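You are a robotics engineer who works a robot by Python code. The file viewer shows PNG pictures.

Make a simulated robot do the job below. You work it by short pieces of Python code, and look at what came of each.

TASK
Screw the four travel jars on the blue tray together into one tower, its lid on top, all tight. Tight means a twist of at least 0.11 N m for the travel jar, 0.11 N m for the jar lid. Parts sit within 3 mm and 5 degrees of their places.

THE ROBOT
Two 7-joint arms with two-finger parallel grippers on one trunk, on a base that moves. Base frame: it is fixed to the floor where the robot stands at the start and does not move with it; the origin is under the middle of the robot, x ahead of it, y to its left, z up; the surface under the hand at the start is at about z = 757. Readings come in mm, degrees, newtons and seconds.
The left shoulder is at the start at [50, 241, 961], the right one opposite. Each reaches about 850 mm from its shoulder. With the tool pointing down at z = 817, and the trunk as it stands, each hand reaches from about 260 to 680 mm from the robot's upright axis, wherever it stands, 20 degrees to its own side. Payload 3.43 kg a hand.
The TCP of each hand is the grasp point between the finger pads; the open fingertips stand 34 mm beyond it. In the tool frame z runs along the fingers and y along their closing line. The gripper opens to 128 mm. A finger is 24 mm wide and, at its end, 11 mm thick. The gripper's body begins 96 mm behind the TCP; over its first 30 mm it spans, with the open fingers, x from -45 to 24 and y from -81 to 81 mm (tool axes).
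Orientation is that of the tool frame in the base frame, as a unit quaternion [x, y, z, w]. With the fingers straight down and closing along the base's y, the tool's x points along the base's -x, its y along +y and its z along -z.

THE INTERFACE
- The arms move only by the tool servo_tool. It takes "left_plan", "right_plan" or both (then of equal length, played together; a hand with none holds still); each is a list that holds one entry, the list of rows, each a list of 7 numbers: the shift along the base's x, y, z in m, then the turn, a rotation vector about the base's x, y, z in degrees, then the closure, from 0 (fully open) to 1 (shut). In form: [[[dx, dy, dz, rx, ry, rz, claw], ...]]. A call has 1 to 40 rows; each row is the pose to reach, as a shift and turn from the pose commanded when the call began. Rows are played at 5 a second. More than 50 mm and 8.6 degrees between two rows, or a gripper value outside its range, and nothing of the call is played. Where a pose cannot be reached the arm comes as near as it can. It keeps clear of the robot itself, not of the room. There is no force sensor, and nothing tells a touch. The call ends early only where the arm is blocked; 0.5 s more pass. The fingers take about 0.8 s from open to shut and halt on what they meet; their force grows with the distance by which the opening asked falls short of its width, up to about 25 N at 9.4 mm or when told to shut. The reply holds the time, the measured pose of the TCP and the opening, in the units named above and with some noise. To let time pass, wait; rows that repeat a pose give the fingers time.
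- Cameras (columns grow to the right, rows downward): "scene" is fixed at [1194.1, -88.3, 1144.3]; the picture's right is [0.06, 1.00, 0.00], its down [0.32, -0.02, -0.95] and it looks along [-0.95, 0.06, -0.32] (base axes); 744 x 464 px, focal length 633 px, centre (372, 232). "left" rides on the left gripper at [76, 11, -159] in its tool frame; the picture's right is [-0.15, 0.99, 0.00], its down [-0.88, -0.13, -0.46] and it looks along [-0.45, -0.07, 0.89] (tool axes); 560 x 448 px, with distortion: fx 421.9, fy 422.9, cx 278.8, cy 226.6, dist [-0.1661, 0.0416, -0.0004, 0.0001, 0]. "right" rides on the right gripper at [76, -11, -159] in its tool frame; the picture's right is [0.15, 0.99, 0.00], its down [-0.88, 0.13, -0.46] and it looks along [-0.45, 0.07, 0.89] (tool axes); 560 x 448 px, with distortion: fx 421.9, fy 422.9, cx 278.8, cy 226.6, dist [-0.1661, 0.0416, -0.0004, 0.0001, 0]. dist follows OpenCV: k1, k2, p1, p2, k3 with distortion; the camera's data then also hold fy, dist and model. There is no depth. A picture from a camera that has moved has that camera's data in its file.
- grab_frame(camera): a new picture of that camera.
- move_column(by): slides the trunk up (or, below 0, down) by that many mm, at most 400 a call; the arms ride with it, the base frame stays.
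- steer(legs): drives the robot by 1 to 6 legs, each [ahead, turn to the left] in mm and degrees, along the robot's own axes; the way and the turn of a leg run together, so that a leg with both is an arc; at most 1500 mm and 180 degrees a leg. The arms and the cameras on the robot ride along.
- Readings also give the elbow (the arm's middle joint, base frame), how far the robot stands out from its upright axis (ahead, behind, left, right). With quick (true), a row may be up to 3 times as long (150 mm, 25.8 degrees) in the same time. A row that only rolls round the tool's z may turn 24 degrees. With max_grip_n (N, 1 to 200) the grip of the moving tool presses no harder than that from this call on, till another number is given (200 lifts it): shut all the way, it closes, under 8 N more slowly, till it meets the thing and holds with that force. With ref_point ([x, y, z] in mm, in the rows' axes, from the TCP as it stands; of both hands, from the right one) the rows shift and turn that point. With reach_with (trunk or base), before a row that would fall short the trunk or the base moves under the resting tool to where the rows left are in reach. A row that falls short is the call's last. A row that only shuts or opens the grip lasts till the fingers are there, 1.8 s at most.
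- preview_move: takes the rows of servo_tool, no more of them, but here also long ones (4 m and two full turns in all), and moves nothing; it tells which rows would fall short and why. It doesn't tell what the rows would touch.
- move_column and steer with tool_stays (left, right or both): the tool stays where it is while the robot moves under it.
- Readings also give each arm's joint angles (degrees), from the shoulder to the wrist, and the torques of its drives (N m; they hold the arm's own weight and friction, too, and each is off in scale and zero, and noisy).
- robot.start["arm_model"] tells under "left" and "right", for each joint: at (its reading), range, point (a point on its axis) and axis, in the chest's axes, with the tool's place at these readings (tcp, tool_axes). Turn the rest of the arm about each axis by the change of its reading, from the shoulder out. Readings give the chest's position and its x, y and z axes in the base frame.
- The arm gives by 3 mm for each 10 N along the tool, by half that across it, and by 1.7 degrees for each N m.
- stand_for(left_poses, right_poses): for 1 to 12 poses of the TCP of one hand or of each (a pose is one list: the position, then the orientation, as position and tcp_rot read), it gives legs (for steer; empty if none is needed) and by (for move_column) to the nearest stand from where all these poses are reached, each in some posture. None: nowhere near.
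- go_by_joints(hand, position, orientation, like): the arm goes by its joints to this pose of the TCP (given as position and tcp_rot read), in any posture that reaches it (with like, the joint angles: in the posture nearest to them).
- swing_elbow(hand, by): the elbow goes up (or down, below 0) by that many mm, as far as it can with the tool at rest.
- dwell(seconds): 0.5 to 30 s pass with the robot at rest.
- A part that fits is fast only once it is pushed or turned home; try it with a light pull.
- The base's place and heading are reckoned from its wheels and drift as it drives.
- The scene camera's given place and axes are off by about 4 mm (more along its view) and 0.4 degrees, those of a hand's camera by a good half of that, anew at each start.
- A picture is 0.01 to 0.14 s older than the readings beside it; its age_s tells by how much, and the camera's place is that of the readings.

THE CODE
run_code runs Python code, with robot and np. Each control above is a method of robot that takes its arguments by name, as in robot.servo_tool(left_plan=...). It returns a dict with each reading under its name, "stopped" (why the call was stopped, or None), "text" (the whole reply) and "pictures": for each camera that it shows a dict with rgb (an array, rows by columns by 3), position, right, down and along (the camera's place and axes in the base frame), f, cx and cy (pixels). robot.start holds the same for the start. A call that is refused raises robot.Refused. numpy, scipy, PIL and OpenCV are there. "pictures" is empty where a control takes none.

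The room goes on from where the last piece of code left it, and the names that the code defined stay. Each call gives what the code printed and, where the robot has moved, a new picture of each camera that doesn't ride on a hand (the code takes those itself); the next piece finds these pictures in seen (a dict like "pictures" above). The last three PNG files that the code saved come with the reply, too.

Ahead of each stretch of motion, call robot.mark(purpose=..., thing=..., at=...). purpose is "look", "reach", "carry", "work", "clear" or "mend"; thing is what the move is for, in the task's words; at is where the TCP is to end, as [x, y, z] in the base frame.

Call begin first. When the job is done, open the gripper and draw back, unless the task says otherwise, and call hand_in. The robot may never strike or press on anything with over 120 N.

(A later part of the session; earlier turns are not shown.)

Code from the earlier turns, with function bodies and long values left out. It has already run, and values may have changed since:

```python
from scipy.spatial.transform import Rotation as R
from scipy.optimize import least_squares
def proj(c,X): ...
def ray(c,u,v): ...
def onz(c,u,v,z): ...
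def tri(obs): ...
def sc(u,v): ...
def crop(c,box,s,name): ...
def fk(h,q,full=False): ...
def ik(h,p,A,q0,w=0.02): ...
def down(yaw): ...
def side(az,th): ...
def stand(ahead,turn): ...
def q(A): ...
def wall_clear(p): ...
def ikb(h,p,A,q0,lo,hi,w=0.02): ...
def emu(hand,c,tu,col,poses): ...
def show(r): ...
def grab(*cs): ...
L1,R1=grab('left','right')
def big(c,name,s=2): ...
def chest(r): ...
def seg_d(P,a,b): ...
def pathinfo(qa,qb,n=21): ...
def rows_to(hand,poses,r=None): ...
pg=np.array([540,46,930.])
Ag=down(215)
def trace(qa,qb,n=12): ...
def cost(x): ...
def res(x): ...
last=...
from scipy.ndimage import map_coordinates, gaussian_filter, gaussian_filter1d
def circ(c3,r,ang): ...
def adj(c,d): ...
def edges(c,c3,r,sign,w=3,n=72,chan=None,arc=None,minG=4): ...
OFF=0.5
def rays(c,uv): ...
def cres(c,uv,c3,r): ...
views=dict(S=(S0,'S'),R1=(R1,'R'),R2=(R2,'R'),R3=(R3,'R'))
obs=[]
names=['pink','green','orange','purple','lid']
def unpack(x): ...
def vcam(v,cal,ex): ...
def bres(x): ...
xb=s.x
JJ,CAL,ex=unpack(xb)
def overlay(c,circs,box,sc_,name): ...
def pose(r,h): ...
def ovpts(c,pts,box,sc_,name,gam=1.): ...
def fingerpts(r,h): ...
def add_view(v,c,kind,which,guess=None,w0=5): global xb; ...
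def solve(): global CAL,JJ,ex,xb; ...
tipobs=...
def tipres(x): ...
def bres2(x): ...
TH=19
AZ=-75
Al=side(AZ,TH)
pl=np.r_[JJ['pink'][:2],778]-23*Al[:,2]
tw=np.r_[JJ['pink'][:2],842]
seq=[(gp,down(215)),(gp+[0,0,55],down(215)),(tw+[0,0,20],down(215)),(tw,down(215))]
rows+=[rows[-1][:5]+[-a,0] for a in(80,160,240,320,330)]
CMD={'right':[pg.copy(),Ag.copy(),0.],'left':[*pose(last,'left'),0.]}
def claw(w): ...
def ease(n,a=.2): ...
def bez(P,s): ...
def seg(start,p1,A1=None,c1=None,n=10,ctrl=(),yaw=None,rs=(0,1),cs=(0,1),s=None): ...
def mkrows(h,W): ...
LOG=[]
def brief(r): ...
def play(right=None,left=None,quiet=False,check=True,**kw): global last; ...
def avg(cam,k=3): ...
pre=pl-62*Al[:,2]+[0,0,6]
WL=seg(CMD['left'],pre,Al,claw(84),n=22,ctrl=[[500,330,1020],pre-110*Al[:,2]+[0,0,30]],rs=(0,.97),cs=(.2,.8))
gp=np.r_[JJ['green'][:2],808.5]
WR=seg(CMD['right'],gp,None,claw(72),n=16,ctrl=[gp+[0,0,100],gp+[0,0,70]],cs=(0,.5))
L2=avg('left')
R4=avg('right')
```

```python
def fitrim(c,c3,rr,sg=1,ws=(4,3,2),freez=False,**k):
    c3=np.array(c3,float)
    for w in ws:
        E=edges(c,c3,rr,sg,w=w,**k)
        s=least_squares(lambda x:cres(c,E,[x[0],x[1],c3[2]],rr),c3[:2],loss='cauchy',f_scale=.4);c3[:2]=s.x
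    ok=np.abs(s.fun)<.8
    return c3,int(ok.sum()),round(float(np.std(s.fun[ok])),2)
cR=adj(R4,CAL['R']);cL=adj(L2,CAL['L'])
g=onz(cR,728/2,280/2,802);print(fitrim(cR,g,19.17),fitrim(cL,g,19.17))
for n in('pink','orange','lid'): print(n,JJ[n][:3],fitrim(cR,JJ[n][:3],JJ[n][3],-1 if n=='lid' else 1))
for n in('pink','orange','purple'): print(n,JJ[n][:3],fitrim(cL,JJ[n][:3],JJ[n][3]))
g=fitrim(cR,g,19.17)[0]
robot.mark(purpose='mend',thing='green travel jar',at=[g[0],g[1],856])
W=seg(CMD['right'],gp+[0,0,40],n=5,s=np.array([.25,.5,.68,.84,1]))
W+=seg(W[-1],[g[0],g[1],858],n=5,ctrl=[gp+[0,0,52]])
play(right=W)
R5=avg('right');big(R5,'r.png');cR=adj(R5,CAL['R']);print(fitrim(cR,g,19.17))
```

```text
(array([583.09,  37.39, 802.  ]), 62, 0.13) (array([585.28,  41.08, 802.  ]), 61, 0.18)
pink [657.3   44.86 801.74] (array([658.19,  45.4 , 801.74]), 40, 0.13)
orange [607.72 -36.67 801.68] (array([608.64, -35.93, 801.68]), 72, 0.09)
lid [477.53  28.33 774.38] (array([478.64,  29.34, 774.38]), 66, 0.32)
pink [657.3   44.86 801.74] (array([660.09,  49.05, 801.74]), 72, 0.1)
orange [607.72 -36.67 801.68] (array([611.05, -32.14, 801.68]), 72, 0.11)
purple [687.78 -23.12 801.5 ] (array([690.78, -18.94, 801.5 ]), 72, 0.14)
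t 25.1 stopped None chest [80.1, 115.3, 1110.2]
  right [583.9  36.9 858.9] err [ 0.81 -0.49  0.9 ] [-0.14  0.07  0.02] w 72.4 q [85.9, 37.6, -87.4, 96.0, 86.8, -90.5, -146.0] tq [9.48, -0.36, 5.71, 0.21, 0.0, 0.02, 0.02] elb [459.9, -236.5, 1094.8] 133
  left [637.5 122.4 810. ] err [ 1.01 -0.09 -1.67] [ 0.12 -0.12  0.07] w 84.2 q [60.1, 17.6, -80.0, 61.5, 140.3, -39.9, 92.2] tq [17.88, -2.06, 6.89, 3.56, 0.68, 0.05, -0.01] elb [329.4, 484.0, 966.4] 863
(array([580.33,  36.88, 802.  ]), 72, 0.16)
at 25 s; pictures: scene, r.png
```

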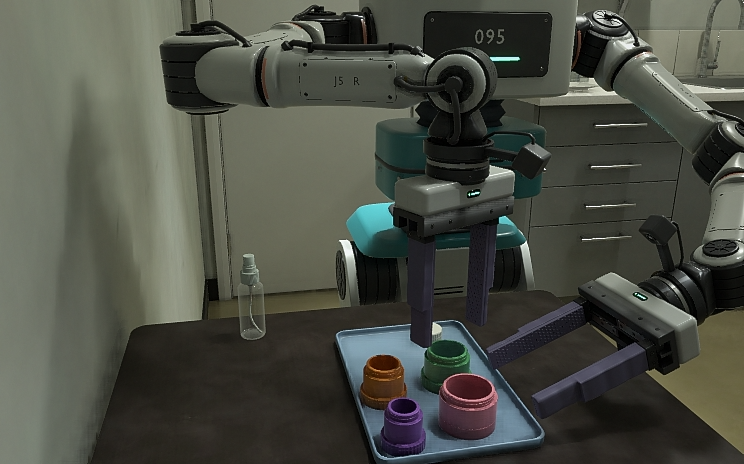

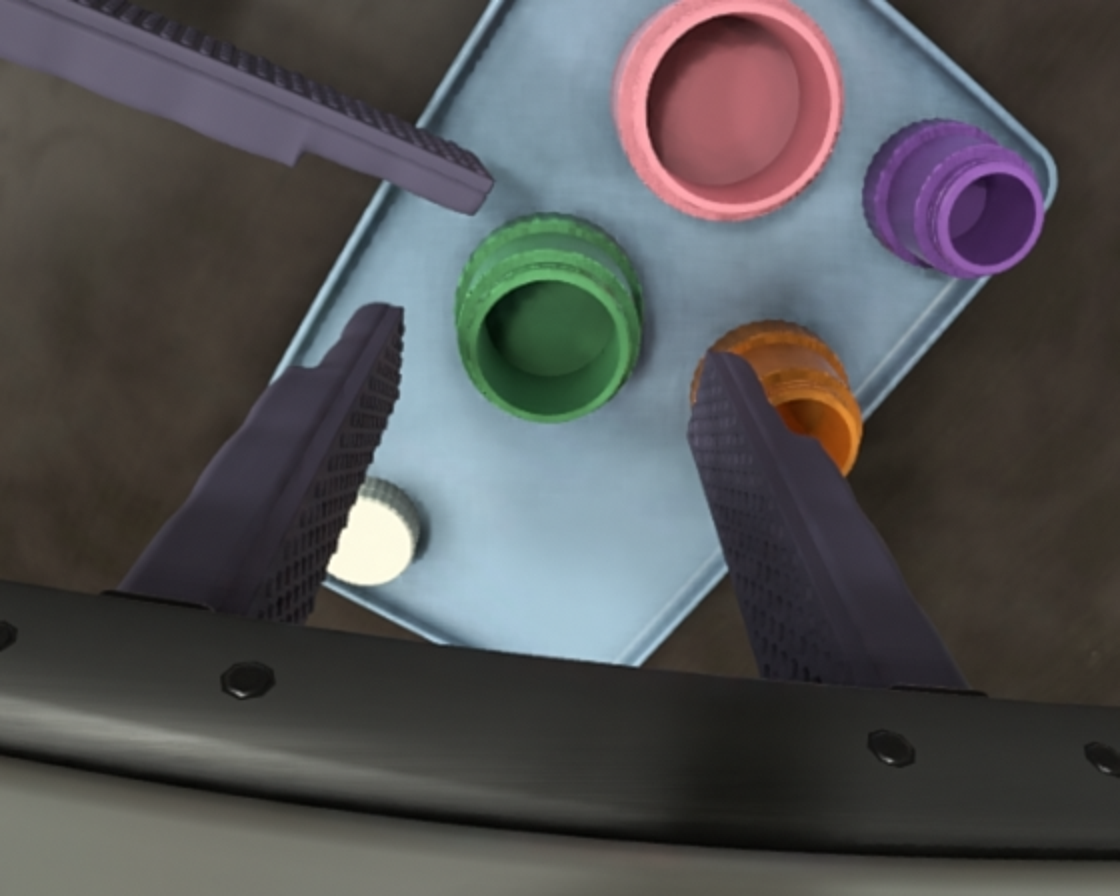

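```python
L3=avg('left');S1=avg('scene')
add_view('R5',R5,'R',['pink','purple'])
add_view('L3',L3,'L',['pink','orange','purple'],w0=7)
solve();print(tipres(xb))
cR=vcam('R5',CAL,ex);cL=vcam('L3',CAL,ex);cS=adj(S1,CAL['S'])
print(fitrim(cR,[580,37,802],19.17),fitrim(cL,[580,37,802],19.17),fitrim(cS,[580,37,802],19.17))
def tips(r,h):
    p,A=pose(r,h);w=r[h+'_grip_width']/2
    return np.array([p+A@[x,sy*(w+t),z] for sy in(-1,1) for t in(0,11) for x in(-11.2,11.2) for z in(33.5,14)])
ovpts(cR,tips(last,'left'),(150,20,290,130),8,'r.png',.7)
ovpts(cS,np.r_[tips(last,'left'),tips(last,'right')],(395,290,585,425),7,'s.png',.6)
ovpts(cL,np.r_[tips(last,'left'),tips(last,'right')],(140,0,560,240),3,'l.png',.6)
```

```text
R5 pink [657.58  45.76 801.74] off [0.29 0.9 ] 72 0.11
R5 purple [688.22 -22.51 801.5 ] off [0.44 0.6 ] 72 0.1
L3 pink [660.2   47.65 801.74] off [2.9  2.79] 72 0.13
L3 orange [611.07 -33.46 801.68] off [3.35 3.21] 52 0.37
L3 purple [690.95 -20.49 801.5 ] off [3.17 2.62] 72 0.1
{'pink': array([658.06,  45.55, 801.55,  22.74]), 'green': array([536.5 ,  53.79, 801.74,  19.17]), 'orange': array([608.45, -35.95, 801.59,  15.72]), 'purple': array([688.53, -22.4 , 801.55,  12.26]), 'lid': array([478.27,  29.04, 774.01,  17.99])}
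{'S': array([10.1 ,  0.02, -8.01, -0.07, -0.53, -0.49]), 'R': array([ 1.22, -1.31,  2.35, -0.07,  0.11, -0.01]), 'L': array([-4.32,  2.85,  1.71, -0.24, -0.36,  0.11])}
[[ 0.    0.    0.    0.   -0.    0.  ]
 [ 0.11  0.29 -0.15 -0.11  0.08 -0.03]
 [-0.16 -0.35  0.22  0.07 -0.09  0.01]
 [-0.48 -0.52 -0.92  0.15 -0.   -0.03]
 [-0.18  0.09 -0.   -0.04 -0.04  0.02]
 [ 0.55 -0.4   0.62  0.03  0.02  0.03]
 [ 1.3  -0.5  -0.13  0.09  0.2   0.03]]
148.30818205505378
1769
[ 0.75  0.69  0.25  0.02 -0.04  0.02 -0.96  1.66 -0.86  1.23 -0.47 -0.2  -1.02  0.64 -0.75 -0.49]
(array([581.18,  36.78, 802.  ]), 72, 0.15) (array([581.04,  37.3 , 802.  ]), 61, 0.18) (array([582.18,  37.  , 802.  ]), 66, 0.24)
at 25 s; pictures: r.png, s.png, l.png
```

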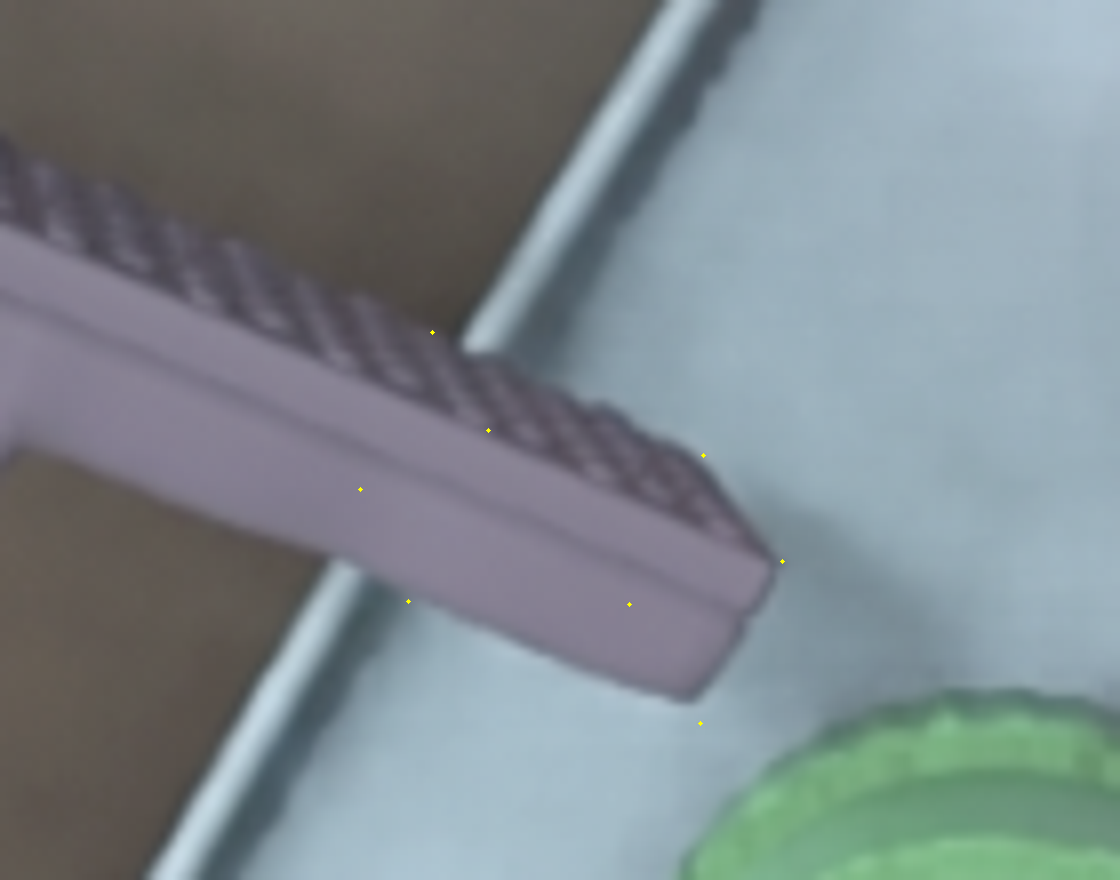

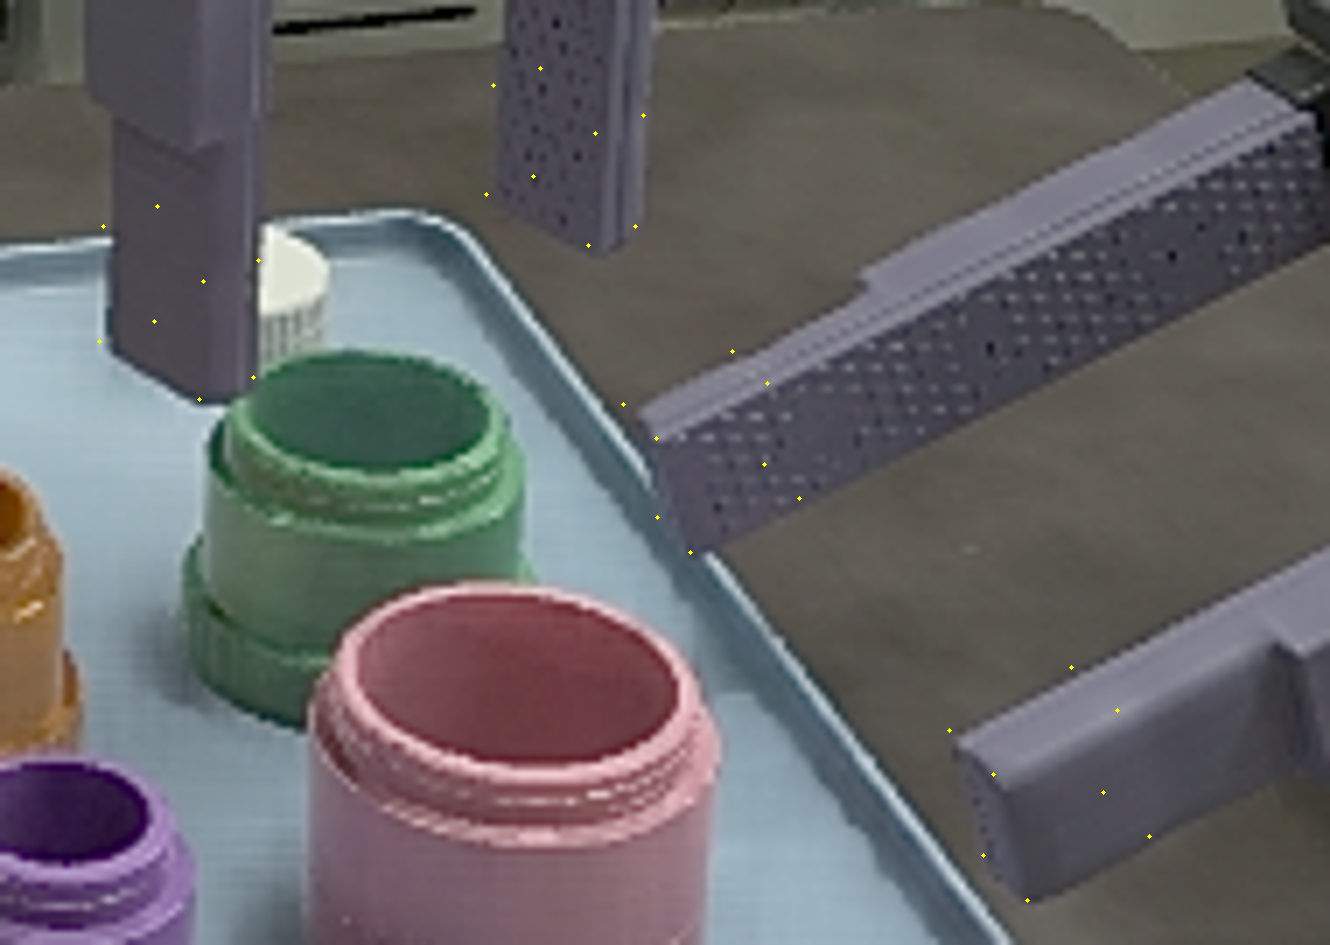

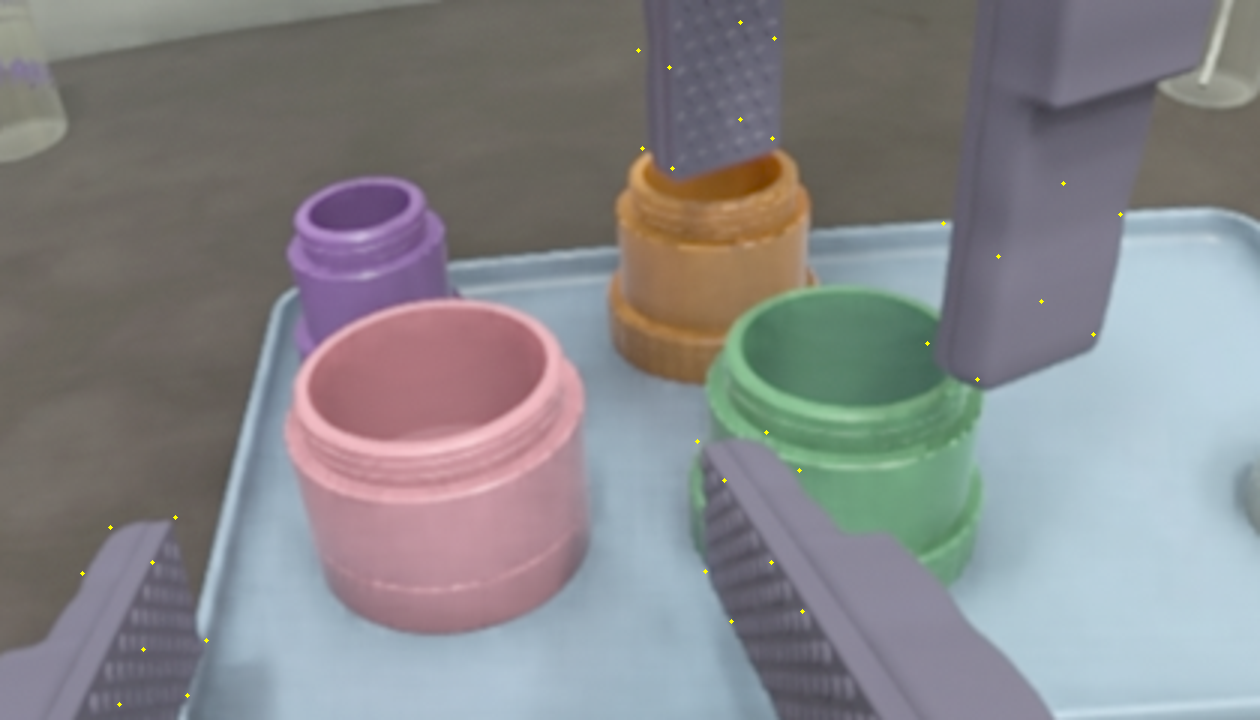

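```python
gp=np.array([580.6,36.8,808.5])
robot.mark(purpose='reach',thing='green travel jar',at=list(gp))
play(right=seg(CMD['right'],gp,None,claw(68),n=7,ctrl=[gp+[0,0,35]],cs=(0,.3)))
def inhand(name,zrim,r=None,cam=None,guess=None):
    r=r or last;cam=cam or avg('right');c=adj(cam,CAL['R']);p,A=pose(r,'right')
    c3,n,sd=fitrim(c,[p[0],p[1],zrim] if guess is None else guess,JJ[name][3],-1 if name=='lid' else 1,ws=(6,3,2))
    return c3,A.T@(c3-p),n,sd
R6=avg('right');big(R6,'r.png');print(inhand('green',801.7,cam=R6))
```

```text
t 26.9 stopped None chest [80.1, 115.3, 1110.2]
  right [580.2  36.9 808.1] err [-0.4  0.1 -0.4] [-0.11 -0.03  0.02] w 68.1 q [81.9, 37.5, -90.9, 95.6, 83.0, -85.0, -145.8] tq [9.51, -0.47, 5.61, 0.65, 0.0, 0.07, 0.03] elb [456.8, -235.2, 1073.4] 134
  left [637.6 122.4 809.8] err [ 1.11 -0.09 -1.87] [ 0.17 -0.16 -0.  ] w 84.2 q [60.1, 17.6, -80.0, 61.5, 140.3, -40.0, 92.1] tq [18.15, -1.57, 6.85, 3.64, 0.68, 0.07, -0.01] elb [327.6, 482.7, 962.2] 862
(array([580.5 ,  36.31, 801.7 ]), array([-0.09,  0.64,  6.4 ]), 71, 0.14)
at 27 s; pictures: scene, r.png
```

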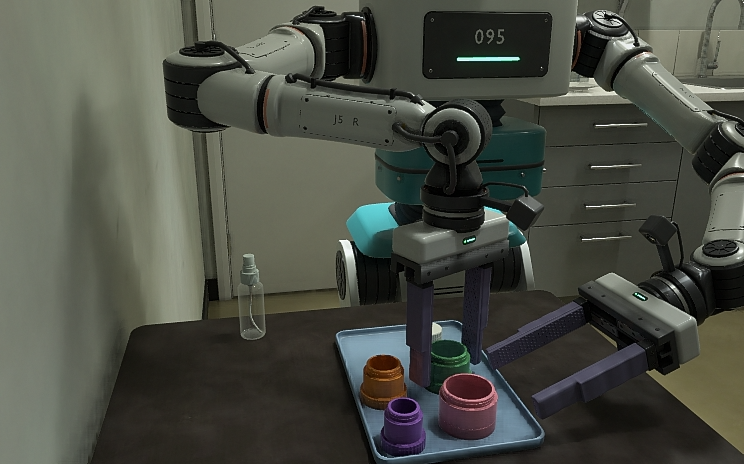

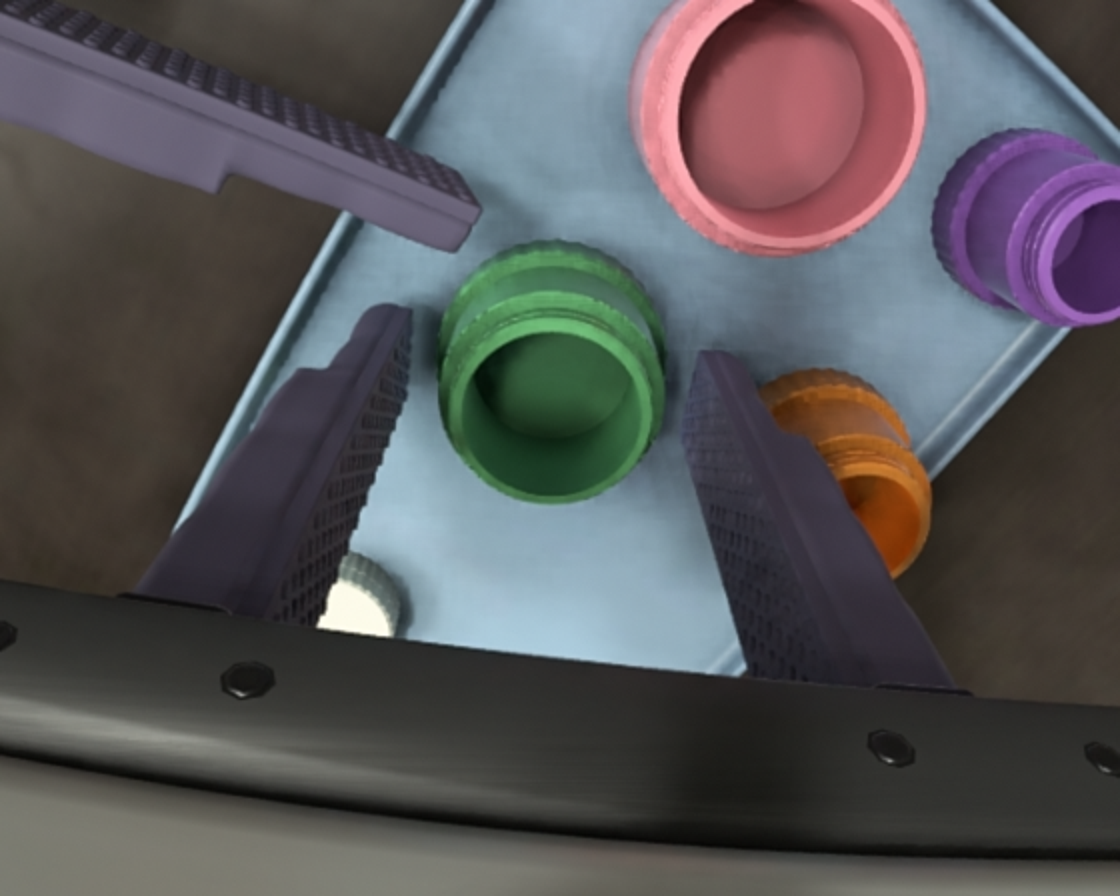

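```python
def grip(h,c,n=1,**kw):
    p,A,_=CMD[h];return play(**{h:[[p,A,c]]*n},check=False,**kw)
grip('right',1.,max_grip_n=10)
ih=inhand('green',801.7);print(ih)
if 45<last['right_grip_width']<53:
    pk=np.array([658.3,45.7]);hov=np.r_[pk,857.5]
    pl=np.r_[659.0,46.0,778.6]-23*Al[:,2]
    WR=seg(CMD['right'],hov,n=13,ctrl=[gp+[0,0,75],gp+[0,0,70],hov+[0,0,10]])
    WL=[CMD['left']]*4+seg(CMD['left'],pl,Al,claw(74),n=9,cs=(0,.4))
    robot.mark(purpose='carry',thing='green travel jar onto the pink travel jar',at=list(hov))
    play(right=WR,left=WL)
    L4=avg('left');big(L4,'l.png');R7=avg('right');big(R7,'r.png');S2=avg('scene');crop(S2,(400,300,600,450),6,'s.png')
```

```text
t 28.3 stopped None chest [80.1, 115.3, 1110.2]
  right [580.   37.  808.3] err [-0.6  0.2 -0.2] [-0.11 -0.03  0.02] w 50.0 q [81.9, 37.5, -90.9, 95.7, 83.0, -85.0, -145.8] tq [9.55, -0.15, 5.62, 0.19, 0.07, -0.09, 0.0] elb [456.8, -235.2, 1073.4] 134
  left [637.5 122.4 809.7] err [ 1.01 -0.09 -1.97] [ 0.12 -0.12  0.07] w 84.2 q [60.0, 17.6, -80.0, 61.5, 140.3, -40.0, 92.1] tq [18.2, -1.59, 6.82, 3.81, 0.66, 0.1, -0.01] elb [327.6, 482.7, 962.2] 862
(array([580.33,  36.57, 801.7 ]), array([0.03, 0.53, 6.6 ]), 62, 0.17)
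t 31.6 stopped None chest [78.8, 116.0, 1113.9]
  right [656.8  45.8 857.2] err [-1.5  0.1 -0.3] [-0.22 -0.07  0.02] w 49.9 q [86.4, 28.9, -87.7, 74.0, 86.7, -89.8, -159.2] tq [11.17, 0.03, 5.52, 0.21, 0.15, -0.15, 0.0] elb [472.9, -191.1, 1096.9] 176
  left [655.8  66.9 788.1] err [ 2.43 -0.11  2.01] [-0.48 -0.9   0.07] w 74.4 q [57.0, 4.7, -75.6, 46.3, 137.1, -41.9, 87.5] tq [13.56, -2.45, 1.34, 3.05, -0.27, -0.2, 0.44] elb [340.7, 416.4, 949.5] 795
at 32 s; pictures: scene, l.png, r.png, s.png
```

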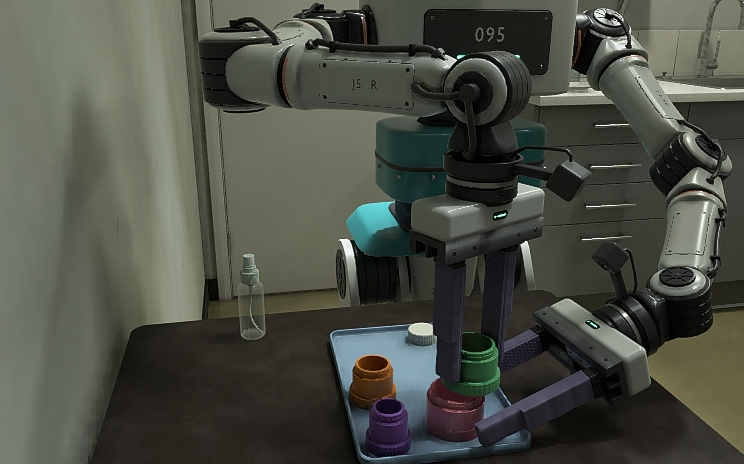

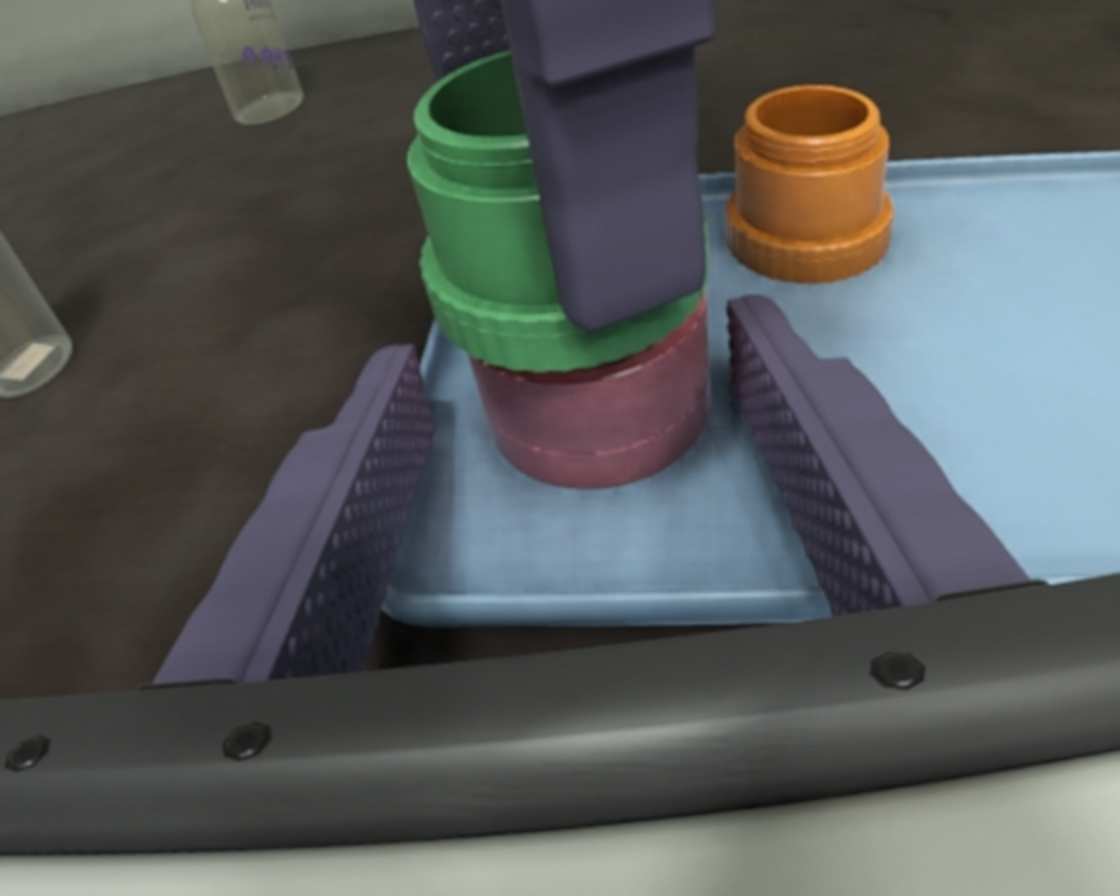

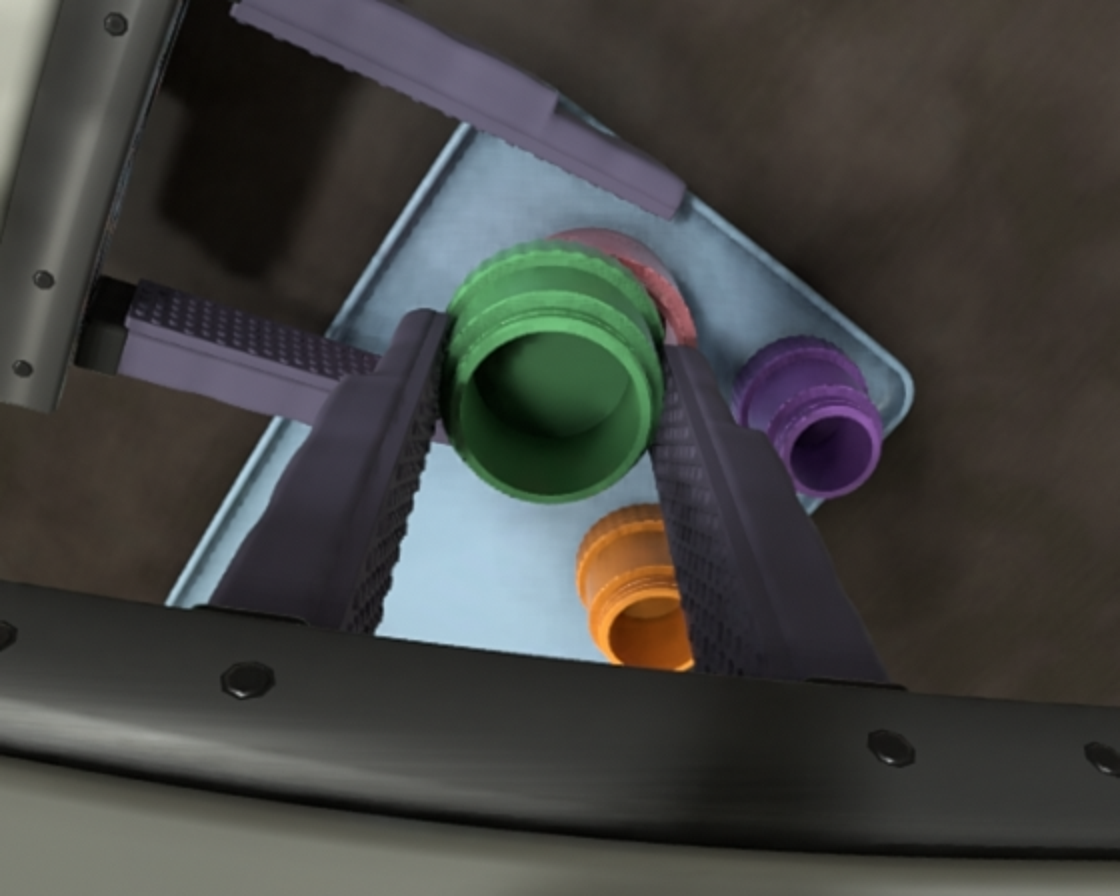

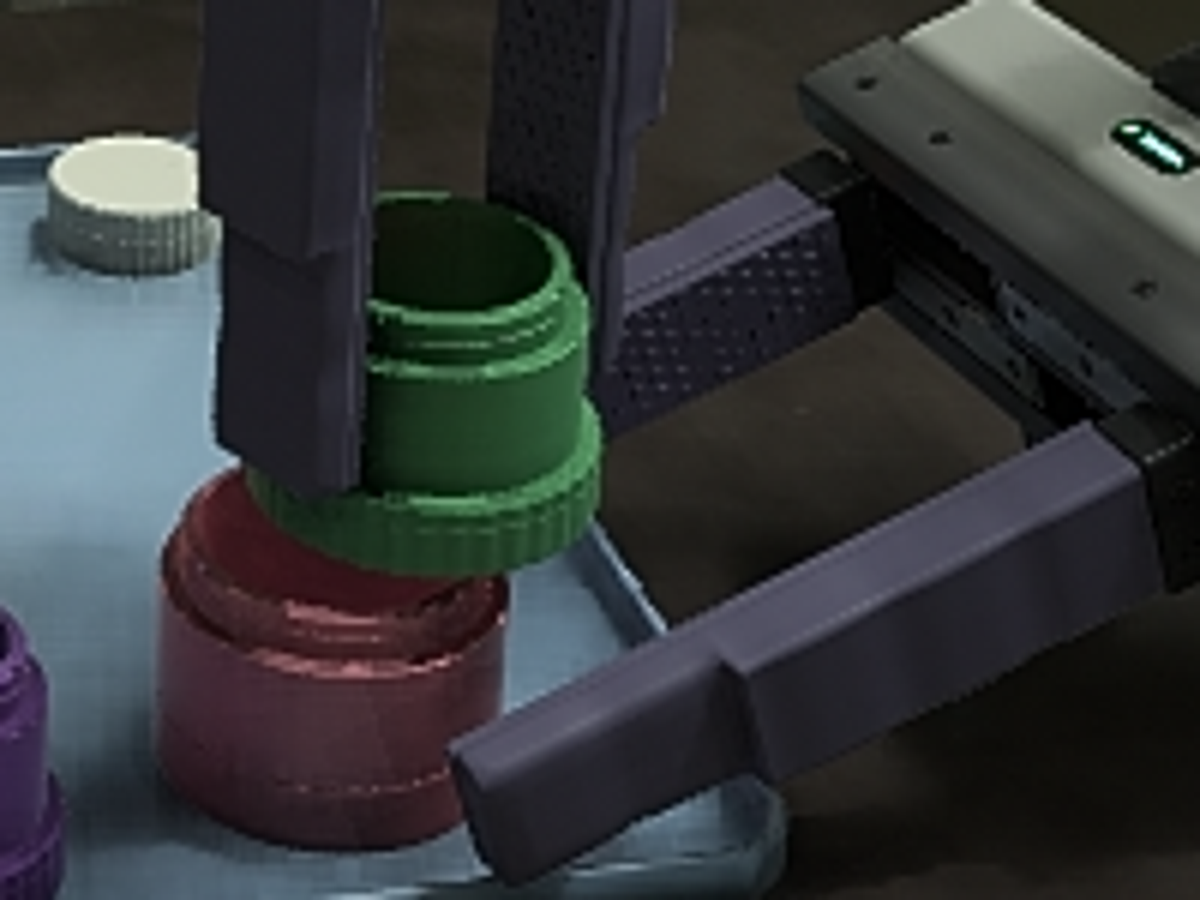

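```python
cR=adj(R7,CAL['R']);cL=adj(L4,CAL['L']);cS=adj(S2,CAL['S'])
for n,uvS in dict(orange=(372,364),purple=(388,407),lid=(421,329)).items():
    z=JJ[n][2];sg=-1 if n=='lid' else 1;g=onz(cS,*uvS,z);a=fitrim(cS,g,JJ[n][3],sg);print(n,'was',JJ[n][:2],'S',a)
    if n!='lid': print('   R',fitrim(cR,a[0],JJ[n][3],sg))
    if n=='orange': print('   L',fitrim(cL,a[0],JJ[n][3],sg,ws=(7,4,2)))
print('far rim top R',[onz(cR,u/2,v/2,770) for u,v in [(575,107),(700,203),(800,283),(880,348)]])
print('left rim R',[onz(cR,u/2,v/2,770) for u,v in [(455,135),(340,325),(180,595)]])
print(tips(last,'left'))
c5=vcam('R5',CAL,ex);c1=vcam('R1',CAL,ex)
print('old far rim',[onz(c1,215+u/7,v/7,770) for u,v in [(150,1113),(450,1157),(740,1203)]])
crop(R7,(250,30,470,260),5,'r.png')
```

```text
orange was [608.45 -35.95] S (array([609.34, -47.25, 801.59]), 72, 0.14)
   R (array([608.41, -49.02, 801.59]), 38, 0.17)
   L (array([609.82, -44.23, 801.59]), 72, 0.13)
purple was [688.53 -22.4 ] S (array([689.59, -36.35, 801.55]), 68, 0.16)
   R (array([689.05, -38.19, 801.55]), 72, 0.13)
lid was [478.27  29.04] S (array([480.46,  22.55, 774.01]), 55, 0.23)
far rim top R [array([704.3,  79.3, 770. ]), array([710.09,  34.73, 770.  ]), array([715.18,  -4.77, 770.  ]), array([719.93, -39.68, 770.  ])]
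left rim R [array([675.86,  98.58, 770.  ]), array([609.14,  88.01, 770.  ]), array([482.88,  70.6 , 770.  ])]
[[699.34  49.33 767.43]
 [694.45  67.19 773.55]
 [700.9   42.47 788.7 ]
 [696.01  60.32 794.82]
 [709.96  52.19 767.57]
 [705.07  70.05 773.7 ]
 [711.52  45.33 788.84]
 [706.63  63.18 794.96]
 [627.5   29.98 766.46]
 [622.61  47.84 772.59]
 [629.07  23.12 787.73]
 [624.18  40.98 793.85]
 [616.88  27.12 766.32]
 [611.99  44.98 772.44]
 [618.45  20.26 787.59]
 [613.56  38.11 793.71]]
old far rim [array([719.8 , -32.04, 770.  ]), array([707.51,  36.93, 770.  ]), array([695.95, 104.72, 770.  ])]
at 32 s; pictures: r.png
```

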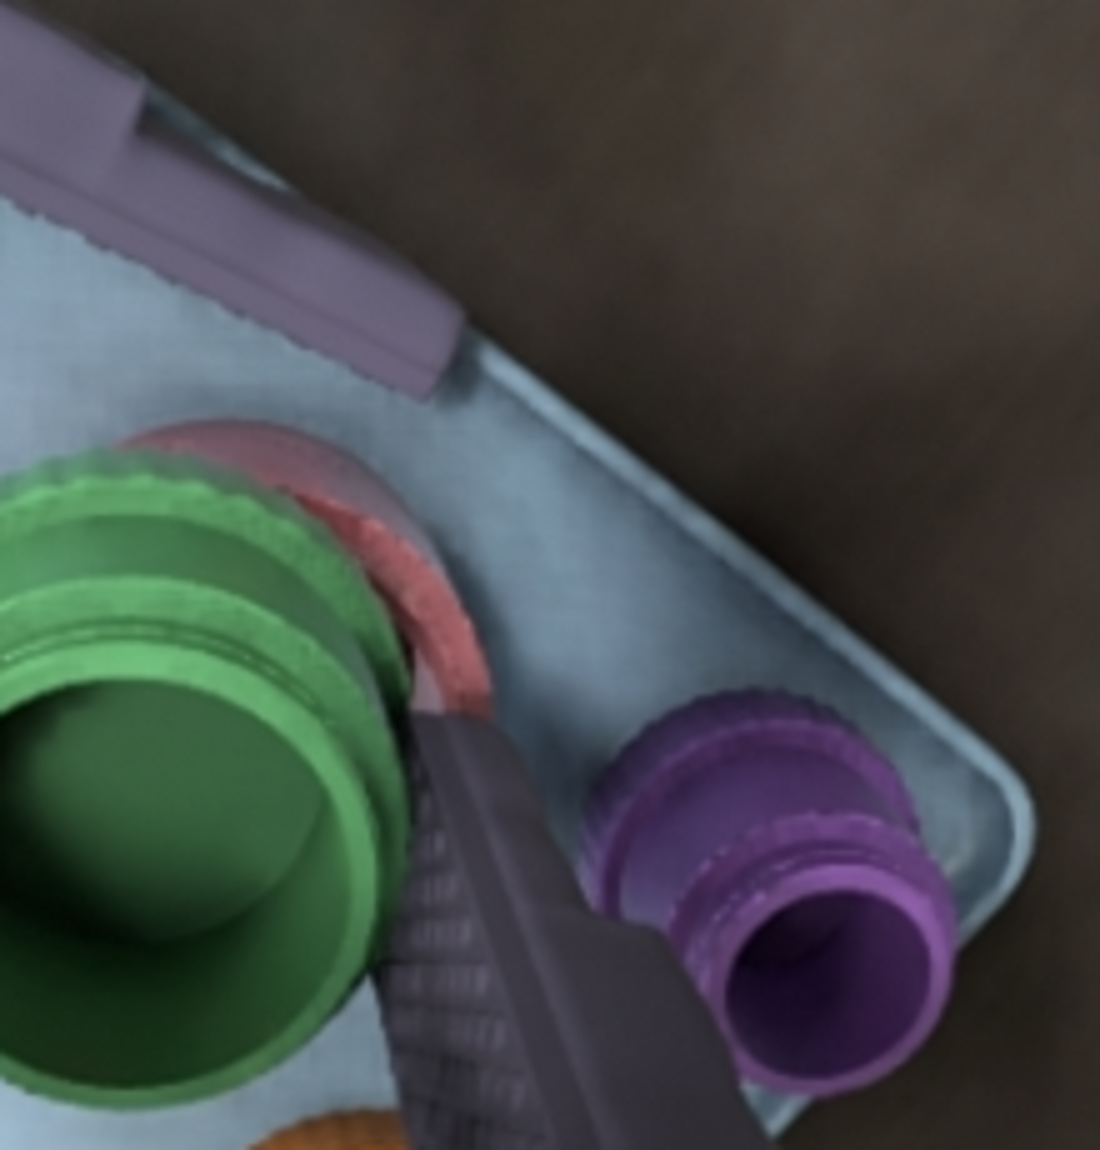

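```python
def colgrad(c,pts,nrm,w=3,minG=3):
    g=c['rgb'].astype(float);s=np.arange(-w-1,w+1.01,.1);out=[];H,W=g.shape[:2]
    for a,b in zip(pts,nrm):
        if not(w+2<a[0]<W-w-2 and w+2<a[1]<H-w-2): out.append(np.nan);continue
        d=np.sqrt(sum((gaussian_filter1d(map_coordinates(g[...,k],[a[1]+s*b[1]-OFF,a[0]+s*b[0]-OFF],order=1),5,order=1,mode='nearest')*10)**2 for k in range(3)))
        k=10+np.argmax(d[10:-10]);out.append(s[k] if d[k]>minG and 10<k<len(s)-11 else np.nan)
    return np.array(out)
def outline(c,xy,parts):
    # parts: ('side',r,z0,z1,sign) or ('arc',r,z,a0,a1) angles from the direction to the camera
    v=c['position'][:2]-np.array(xy);D=np.linalg.norm(v);a=np.arctan2(v[1],v[0]);X=[];T=[]
    for p in parts:
        if p[0]=='side':
            _,r,z0,z1,sg=p;b=a+sg*np.arccos(r/D)
            for z in np.linspace(z0,z1,10): X.append([xy[0]+r*np.cos(b),xy[1]+r*np.sin(b),z]);T.append([0,0,1.])
        else:
            _,r,z,a0,a1=p
            for b in a+np.radians(np.linspace(a0,a1,max(4,int(abs(a1-a0)/5)))): X.append([xy[0]+r*np.cos(b),xy[1]+r*np.sin(b),z]);T.append([-np.sin(b),np.cos(b),0])
    X=np.array(X);p=proj(c,X);t=proj(c,X+.1*np.array(T))-p;t/=np.linalg.norm(t,axis=1)[:,None]
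    return p,np.stack([t[:,1],-t[:,0]],1)
def fitout(c,xy,parts,ws=(5,3,2),name=None):
    xy=np.array(xy,float)
    for w in ws:
        p,n=outline(c,xy,parts);d=colgrad(c,p,n,w);ok=~np.isnan(d);E=(p+n*d[:,None])[ok]
        def f(x):
            pp,nn=outline(c,x,parts);return ((E-pp[ok])*nn[ok]).sum(1)
        s=least_squares(f,xy,loss='cauchy',f_scale=.4);xy=s.x
    return xy,int((np.abs(s.fun)<.8).sum()),len(p),round(float(np.median(np.abs(s.fun))),2)
ZF=760.6
pp=[('arc',28.3,ZF,-70,70),('side',28.5,765,788,1),('side',28.5,765,788,-1)]
print('old S',fitout(adj(S1,CAL['S']),JJ['pink'][:2],pp),'rim',fitrim(adj(S1,CAL['S']),JJ['pink'][:3],22.74))
print('old L',fitout(adj(L3,CAL['L']),JJ['pink'][:2],pp),'rim',fitrim(adj(L3,CAL['L']),JJ['pink'][:3],22.74))
print('new S',fitout(cS,[661,33],[('arc',28.3,ZF,-70,35),('side',28.5,765,788,-1),('side',28.5,777,790,1)]))
print('new L',fitout(cL,[662,35],[('arc',28.3,ZF,-70,70),('side',28.5,763,778,1),('side',28.5,763,785,-1)]))
print('green S',fitout(cS,[657,46],[('arc',28.5,809.5,-60,70),('side',25,824,838,1),('side',28.5,811,818,1)]),inhand('green',850.6,cam=R7))
overlay(cS,[([661,33,ZF],28.5),([661,33,793],28.5),([657,46,809.5],28.5),([657,46,850.6],19.17)],(410,320,520,450),8,'s.png')
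```

```text
old S (array([660.49,  45.42]), 43, 48, 0.19) rim (array([658.95,  45.76, 801.55]), 72, 0.14)
old L (array([659.62,  48.46]), 40, 48, 0.12) rim (array([659.97,  47.21, 801.55]), 72, 0.13)
new S (array([663.21,  32.23]), 32, 41, 0.2)
new L (array([661.51,  35.92]), 47, 48, 0.11)
green S (array([659.83,  46.8 ]), 38, 46, 0.25) (array([658.49,  44.83, 850.6 ]), array([0.83, 1.74, 6.61]), 51, 0.31)
at 32 s; pictures: s.png
```

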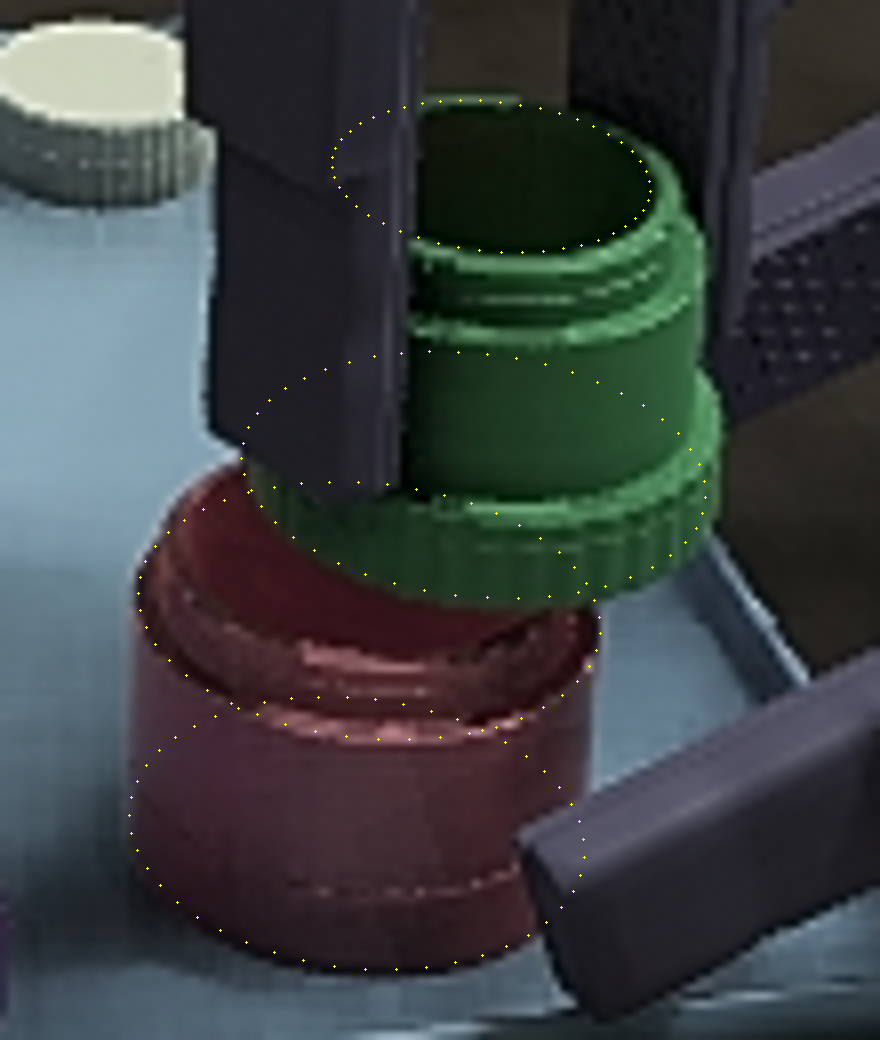

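```python
AZ=-80;Al=side(AZ,TH);pl=np.r_[659.0,33.0,778.2]-23*Al[:,2]
c0=CMD['left']
W1=seg(c0,c0[0]+[-1.5,-1,7],None,claw(68),n=3,s=np.array([.5,.85,1]))
W2=seg(W1[-1],pl,Al,n=7,ctrl=[pl+[0,6,8],pl+[0,1,7]],rs=(0,.6))
for w in W1+W2:
    p,A,c=w;hw=64*(1-c);t=[p+A@[-11.2,s*(hw+d),33.5] for s in(-1,1) for d in(0,11)]
    print(p,'far outer',t[1],'rim gap',round((708-(t[1][1]-35)*.13-t[1][0]),1),'pink gaps',[round(abs((x-[661.5,33.3,0])@A[:,1])-28.5,1) for x in(t[0],t[2])])
hov=np.array([659.3,32.3,855.5])
robot.mark(purpose='mend',thing='pink travel jar (left finger off the tray rim)',at=list(pl))
play(left=W1+W2,right=[CMD['right']]*2+seg(CMD['right'],hov,n=7))
L5=avg('left');big(L5,'l.png');R8=avg('right');big(R8,'r.png');S3=avg('scene');crop(S3,(400,310,600,460),6,'s.png')
```

```text
[652.62  66.51 789.59] far outer [704.79  51.47 768.09] rim gap 1.1 pink gaps [np.float64(7.0), np.float64(7.0)]
[652.1   66.16 792.04] far outer [703.25  50.85 770.54] rim gap 2.7 pink gaps [np.float64(5.4), np.float64(6.5)]
[651.87  66.01 793.09] far outer [702.59  50.58 771.59] rim gap 3.4 pink gaps [np.float64(4.7), np.float64(6.3)]
[652.54  64.81 793.19] far outer [703.07  48.76 771.69] rim gap 3.1 pink gaps [np.float64(4.6), np.float64(6.4)]
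[653.67  62.34 793.2 ] far outer [703.79  45.08 771.7 ] rim gap 2.9 pink gaps [np.float64(4.4), np.float64(6.6)]
[654.5   59.81 792.76] far outer [704.19  41.33 771.26] rim gap 3.0 pink gaps [np.float64(3.9), np.float64(7.1)]
[654.99  57.43 791.58] far outer [704.22  37.76 770.08] rim gap 3.4 pink gaps [np.float64(3.3), np.float64(7.7)]
[655.19  55.66 789.56] far outer [704.37  35.87 768.06] rim gap 3.5 pink gaps [np.float64(3.2), np.float64(7.8)]
[655.22  54.68 787.04] far outer [704.41  34.89 765.54] rim gap 3.6 pink gaps [np.float64(3.0), np.float64(8.0)]
[655.22  54.42 785.69] far outer [704.41  34.63 764.19] rim gap 3.6 pink gaps [np.float64(3.0), np.float64(8.0)]
t 33.7 stopped None chest [78.7, 116.0, 1114.0]
  right [659.7  32.5 856.8] err [0.4 0.2 1.3] [-0.22 -0.07  0.02] w 49.9 q [86.0, 30.8, -87.5, 74.8, 86.5, -89.7, -160.3] tq [11.29, -0.42, 5.26, 0.41, 0.01, 0.0, 0.0] elb [470.7, -202.3, 1094.1] 165
  left [658.   55.7 788.9] err [2.78 1.28 3.21] [-0.45 -0.69  0.13] w 68.3 q [59.1, -2.6, -73.6, 32.5, 138.1, -52.2, 81.9] tq [13.79, -3.02, 1.79, 2.46, -0.23, 0.26, 0.29] elb [354.9, 379.7, 958.1] 757
at 34 s; pictures: scene, l.png, r.png, s.png
```

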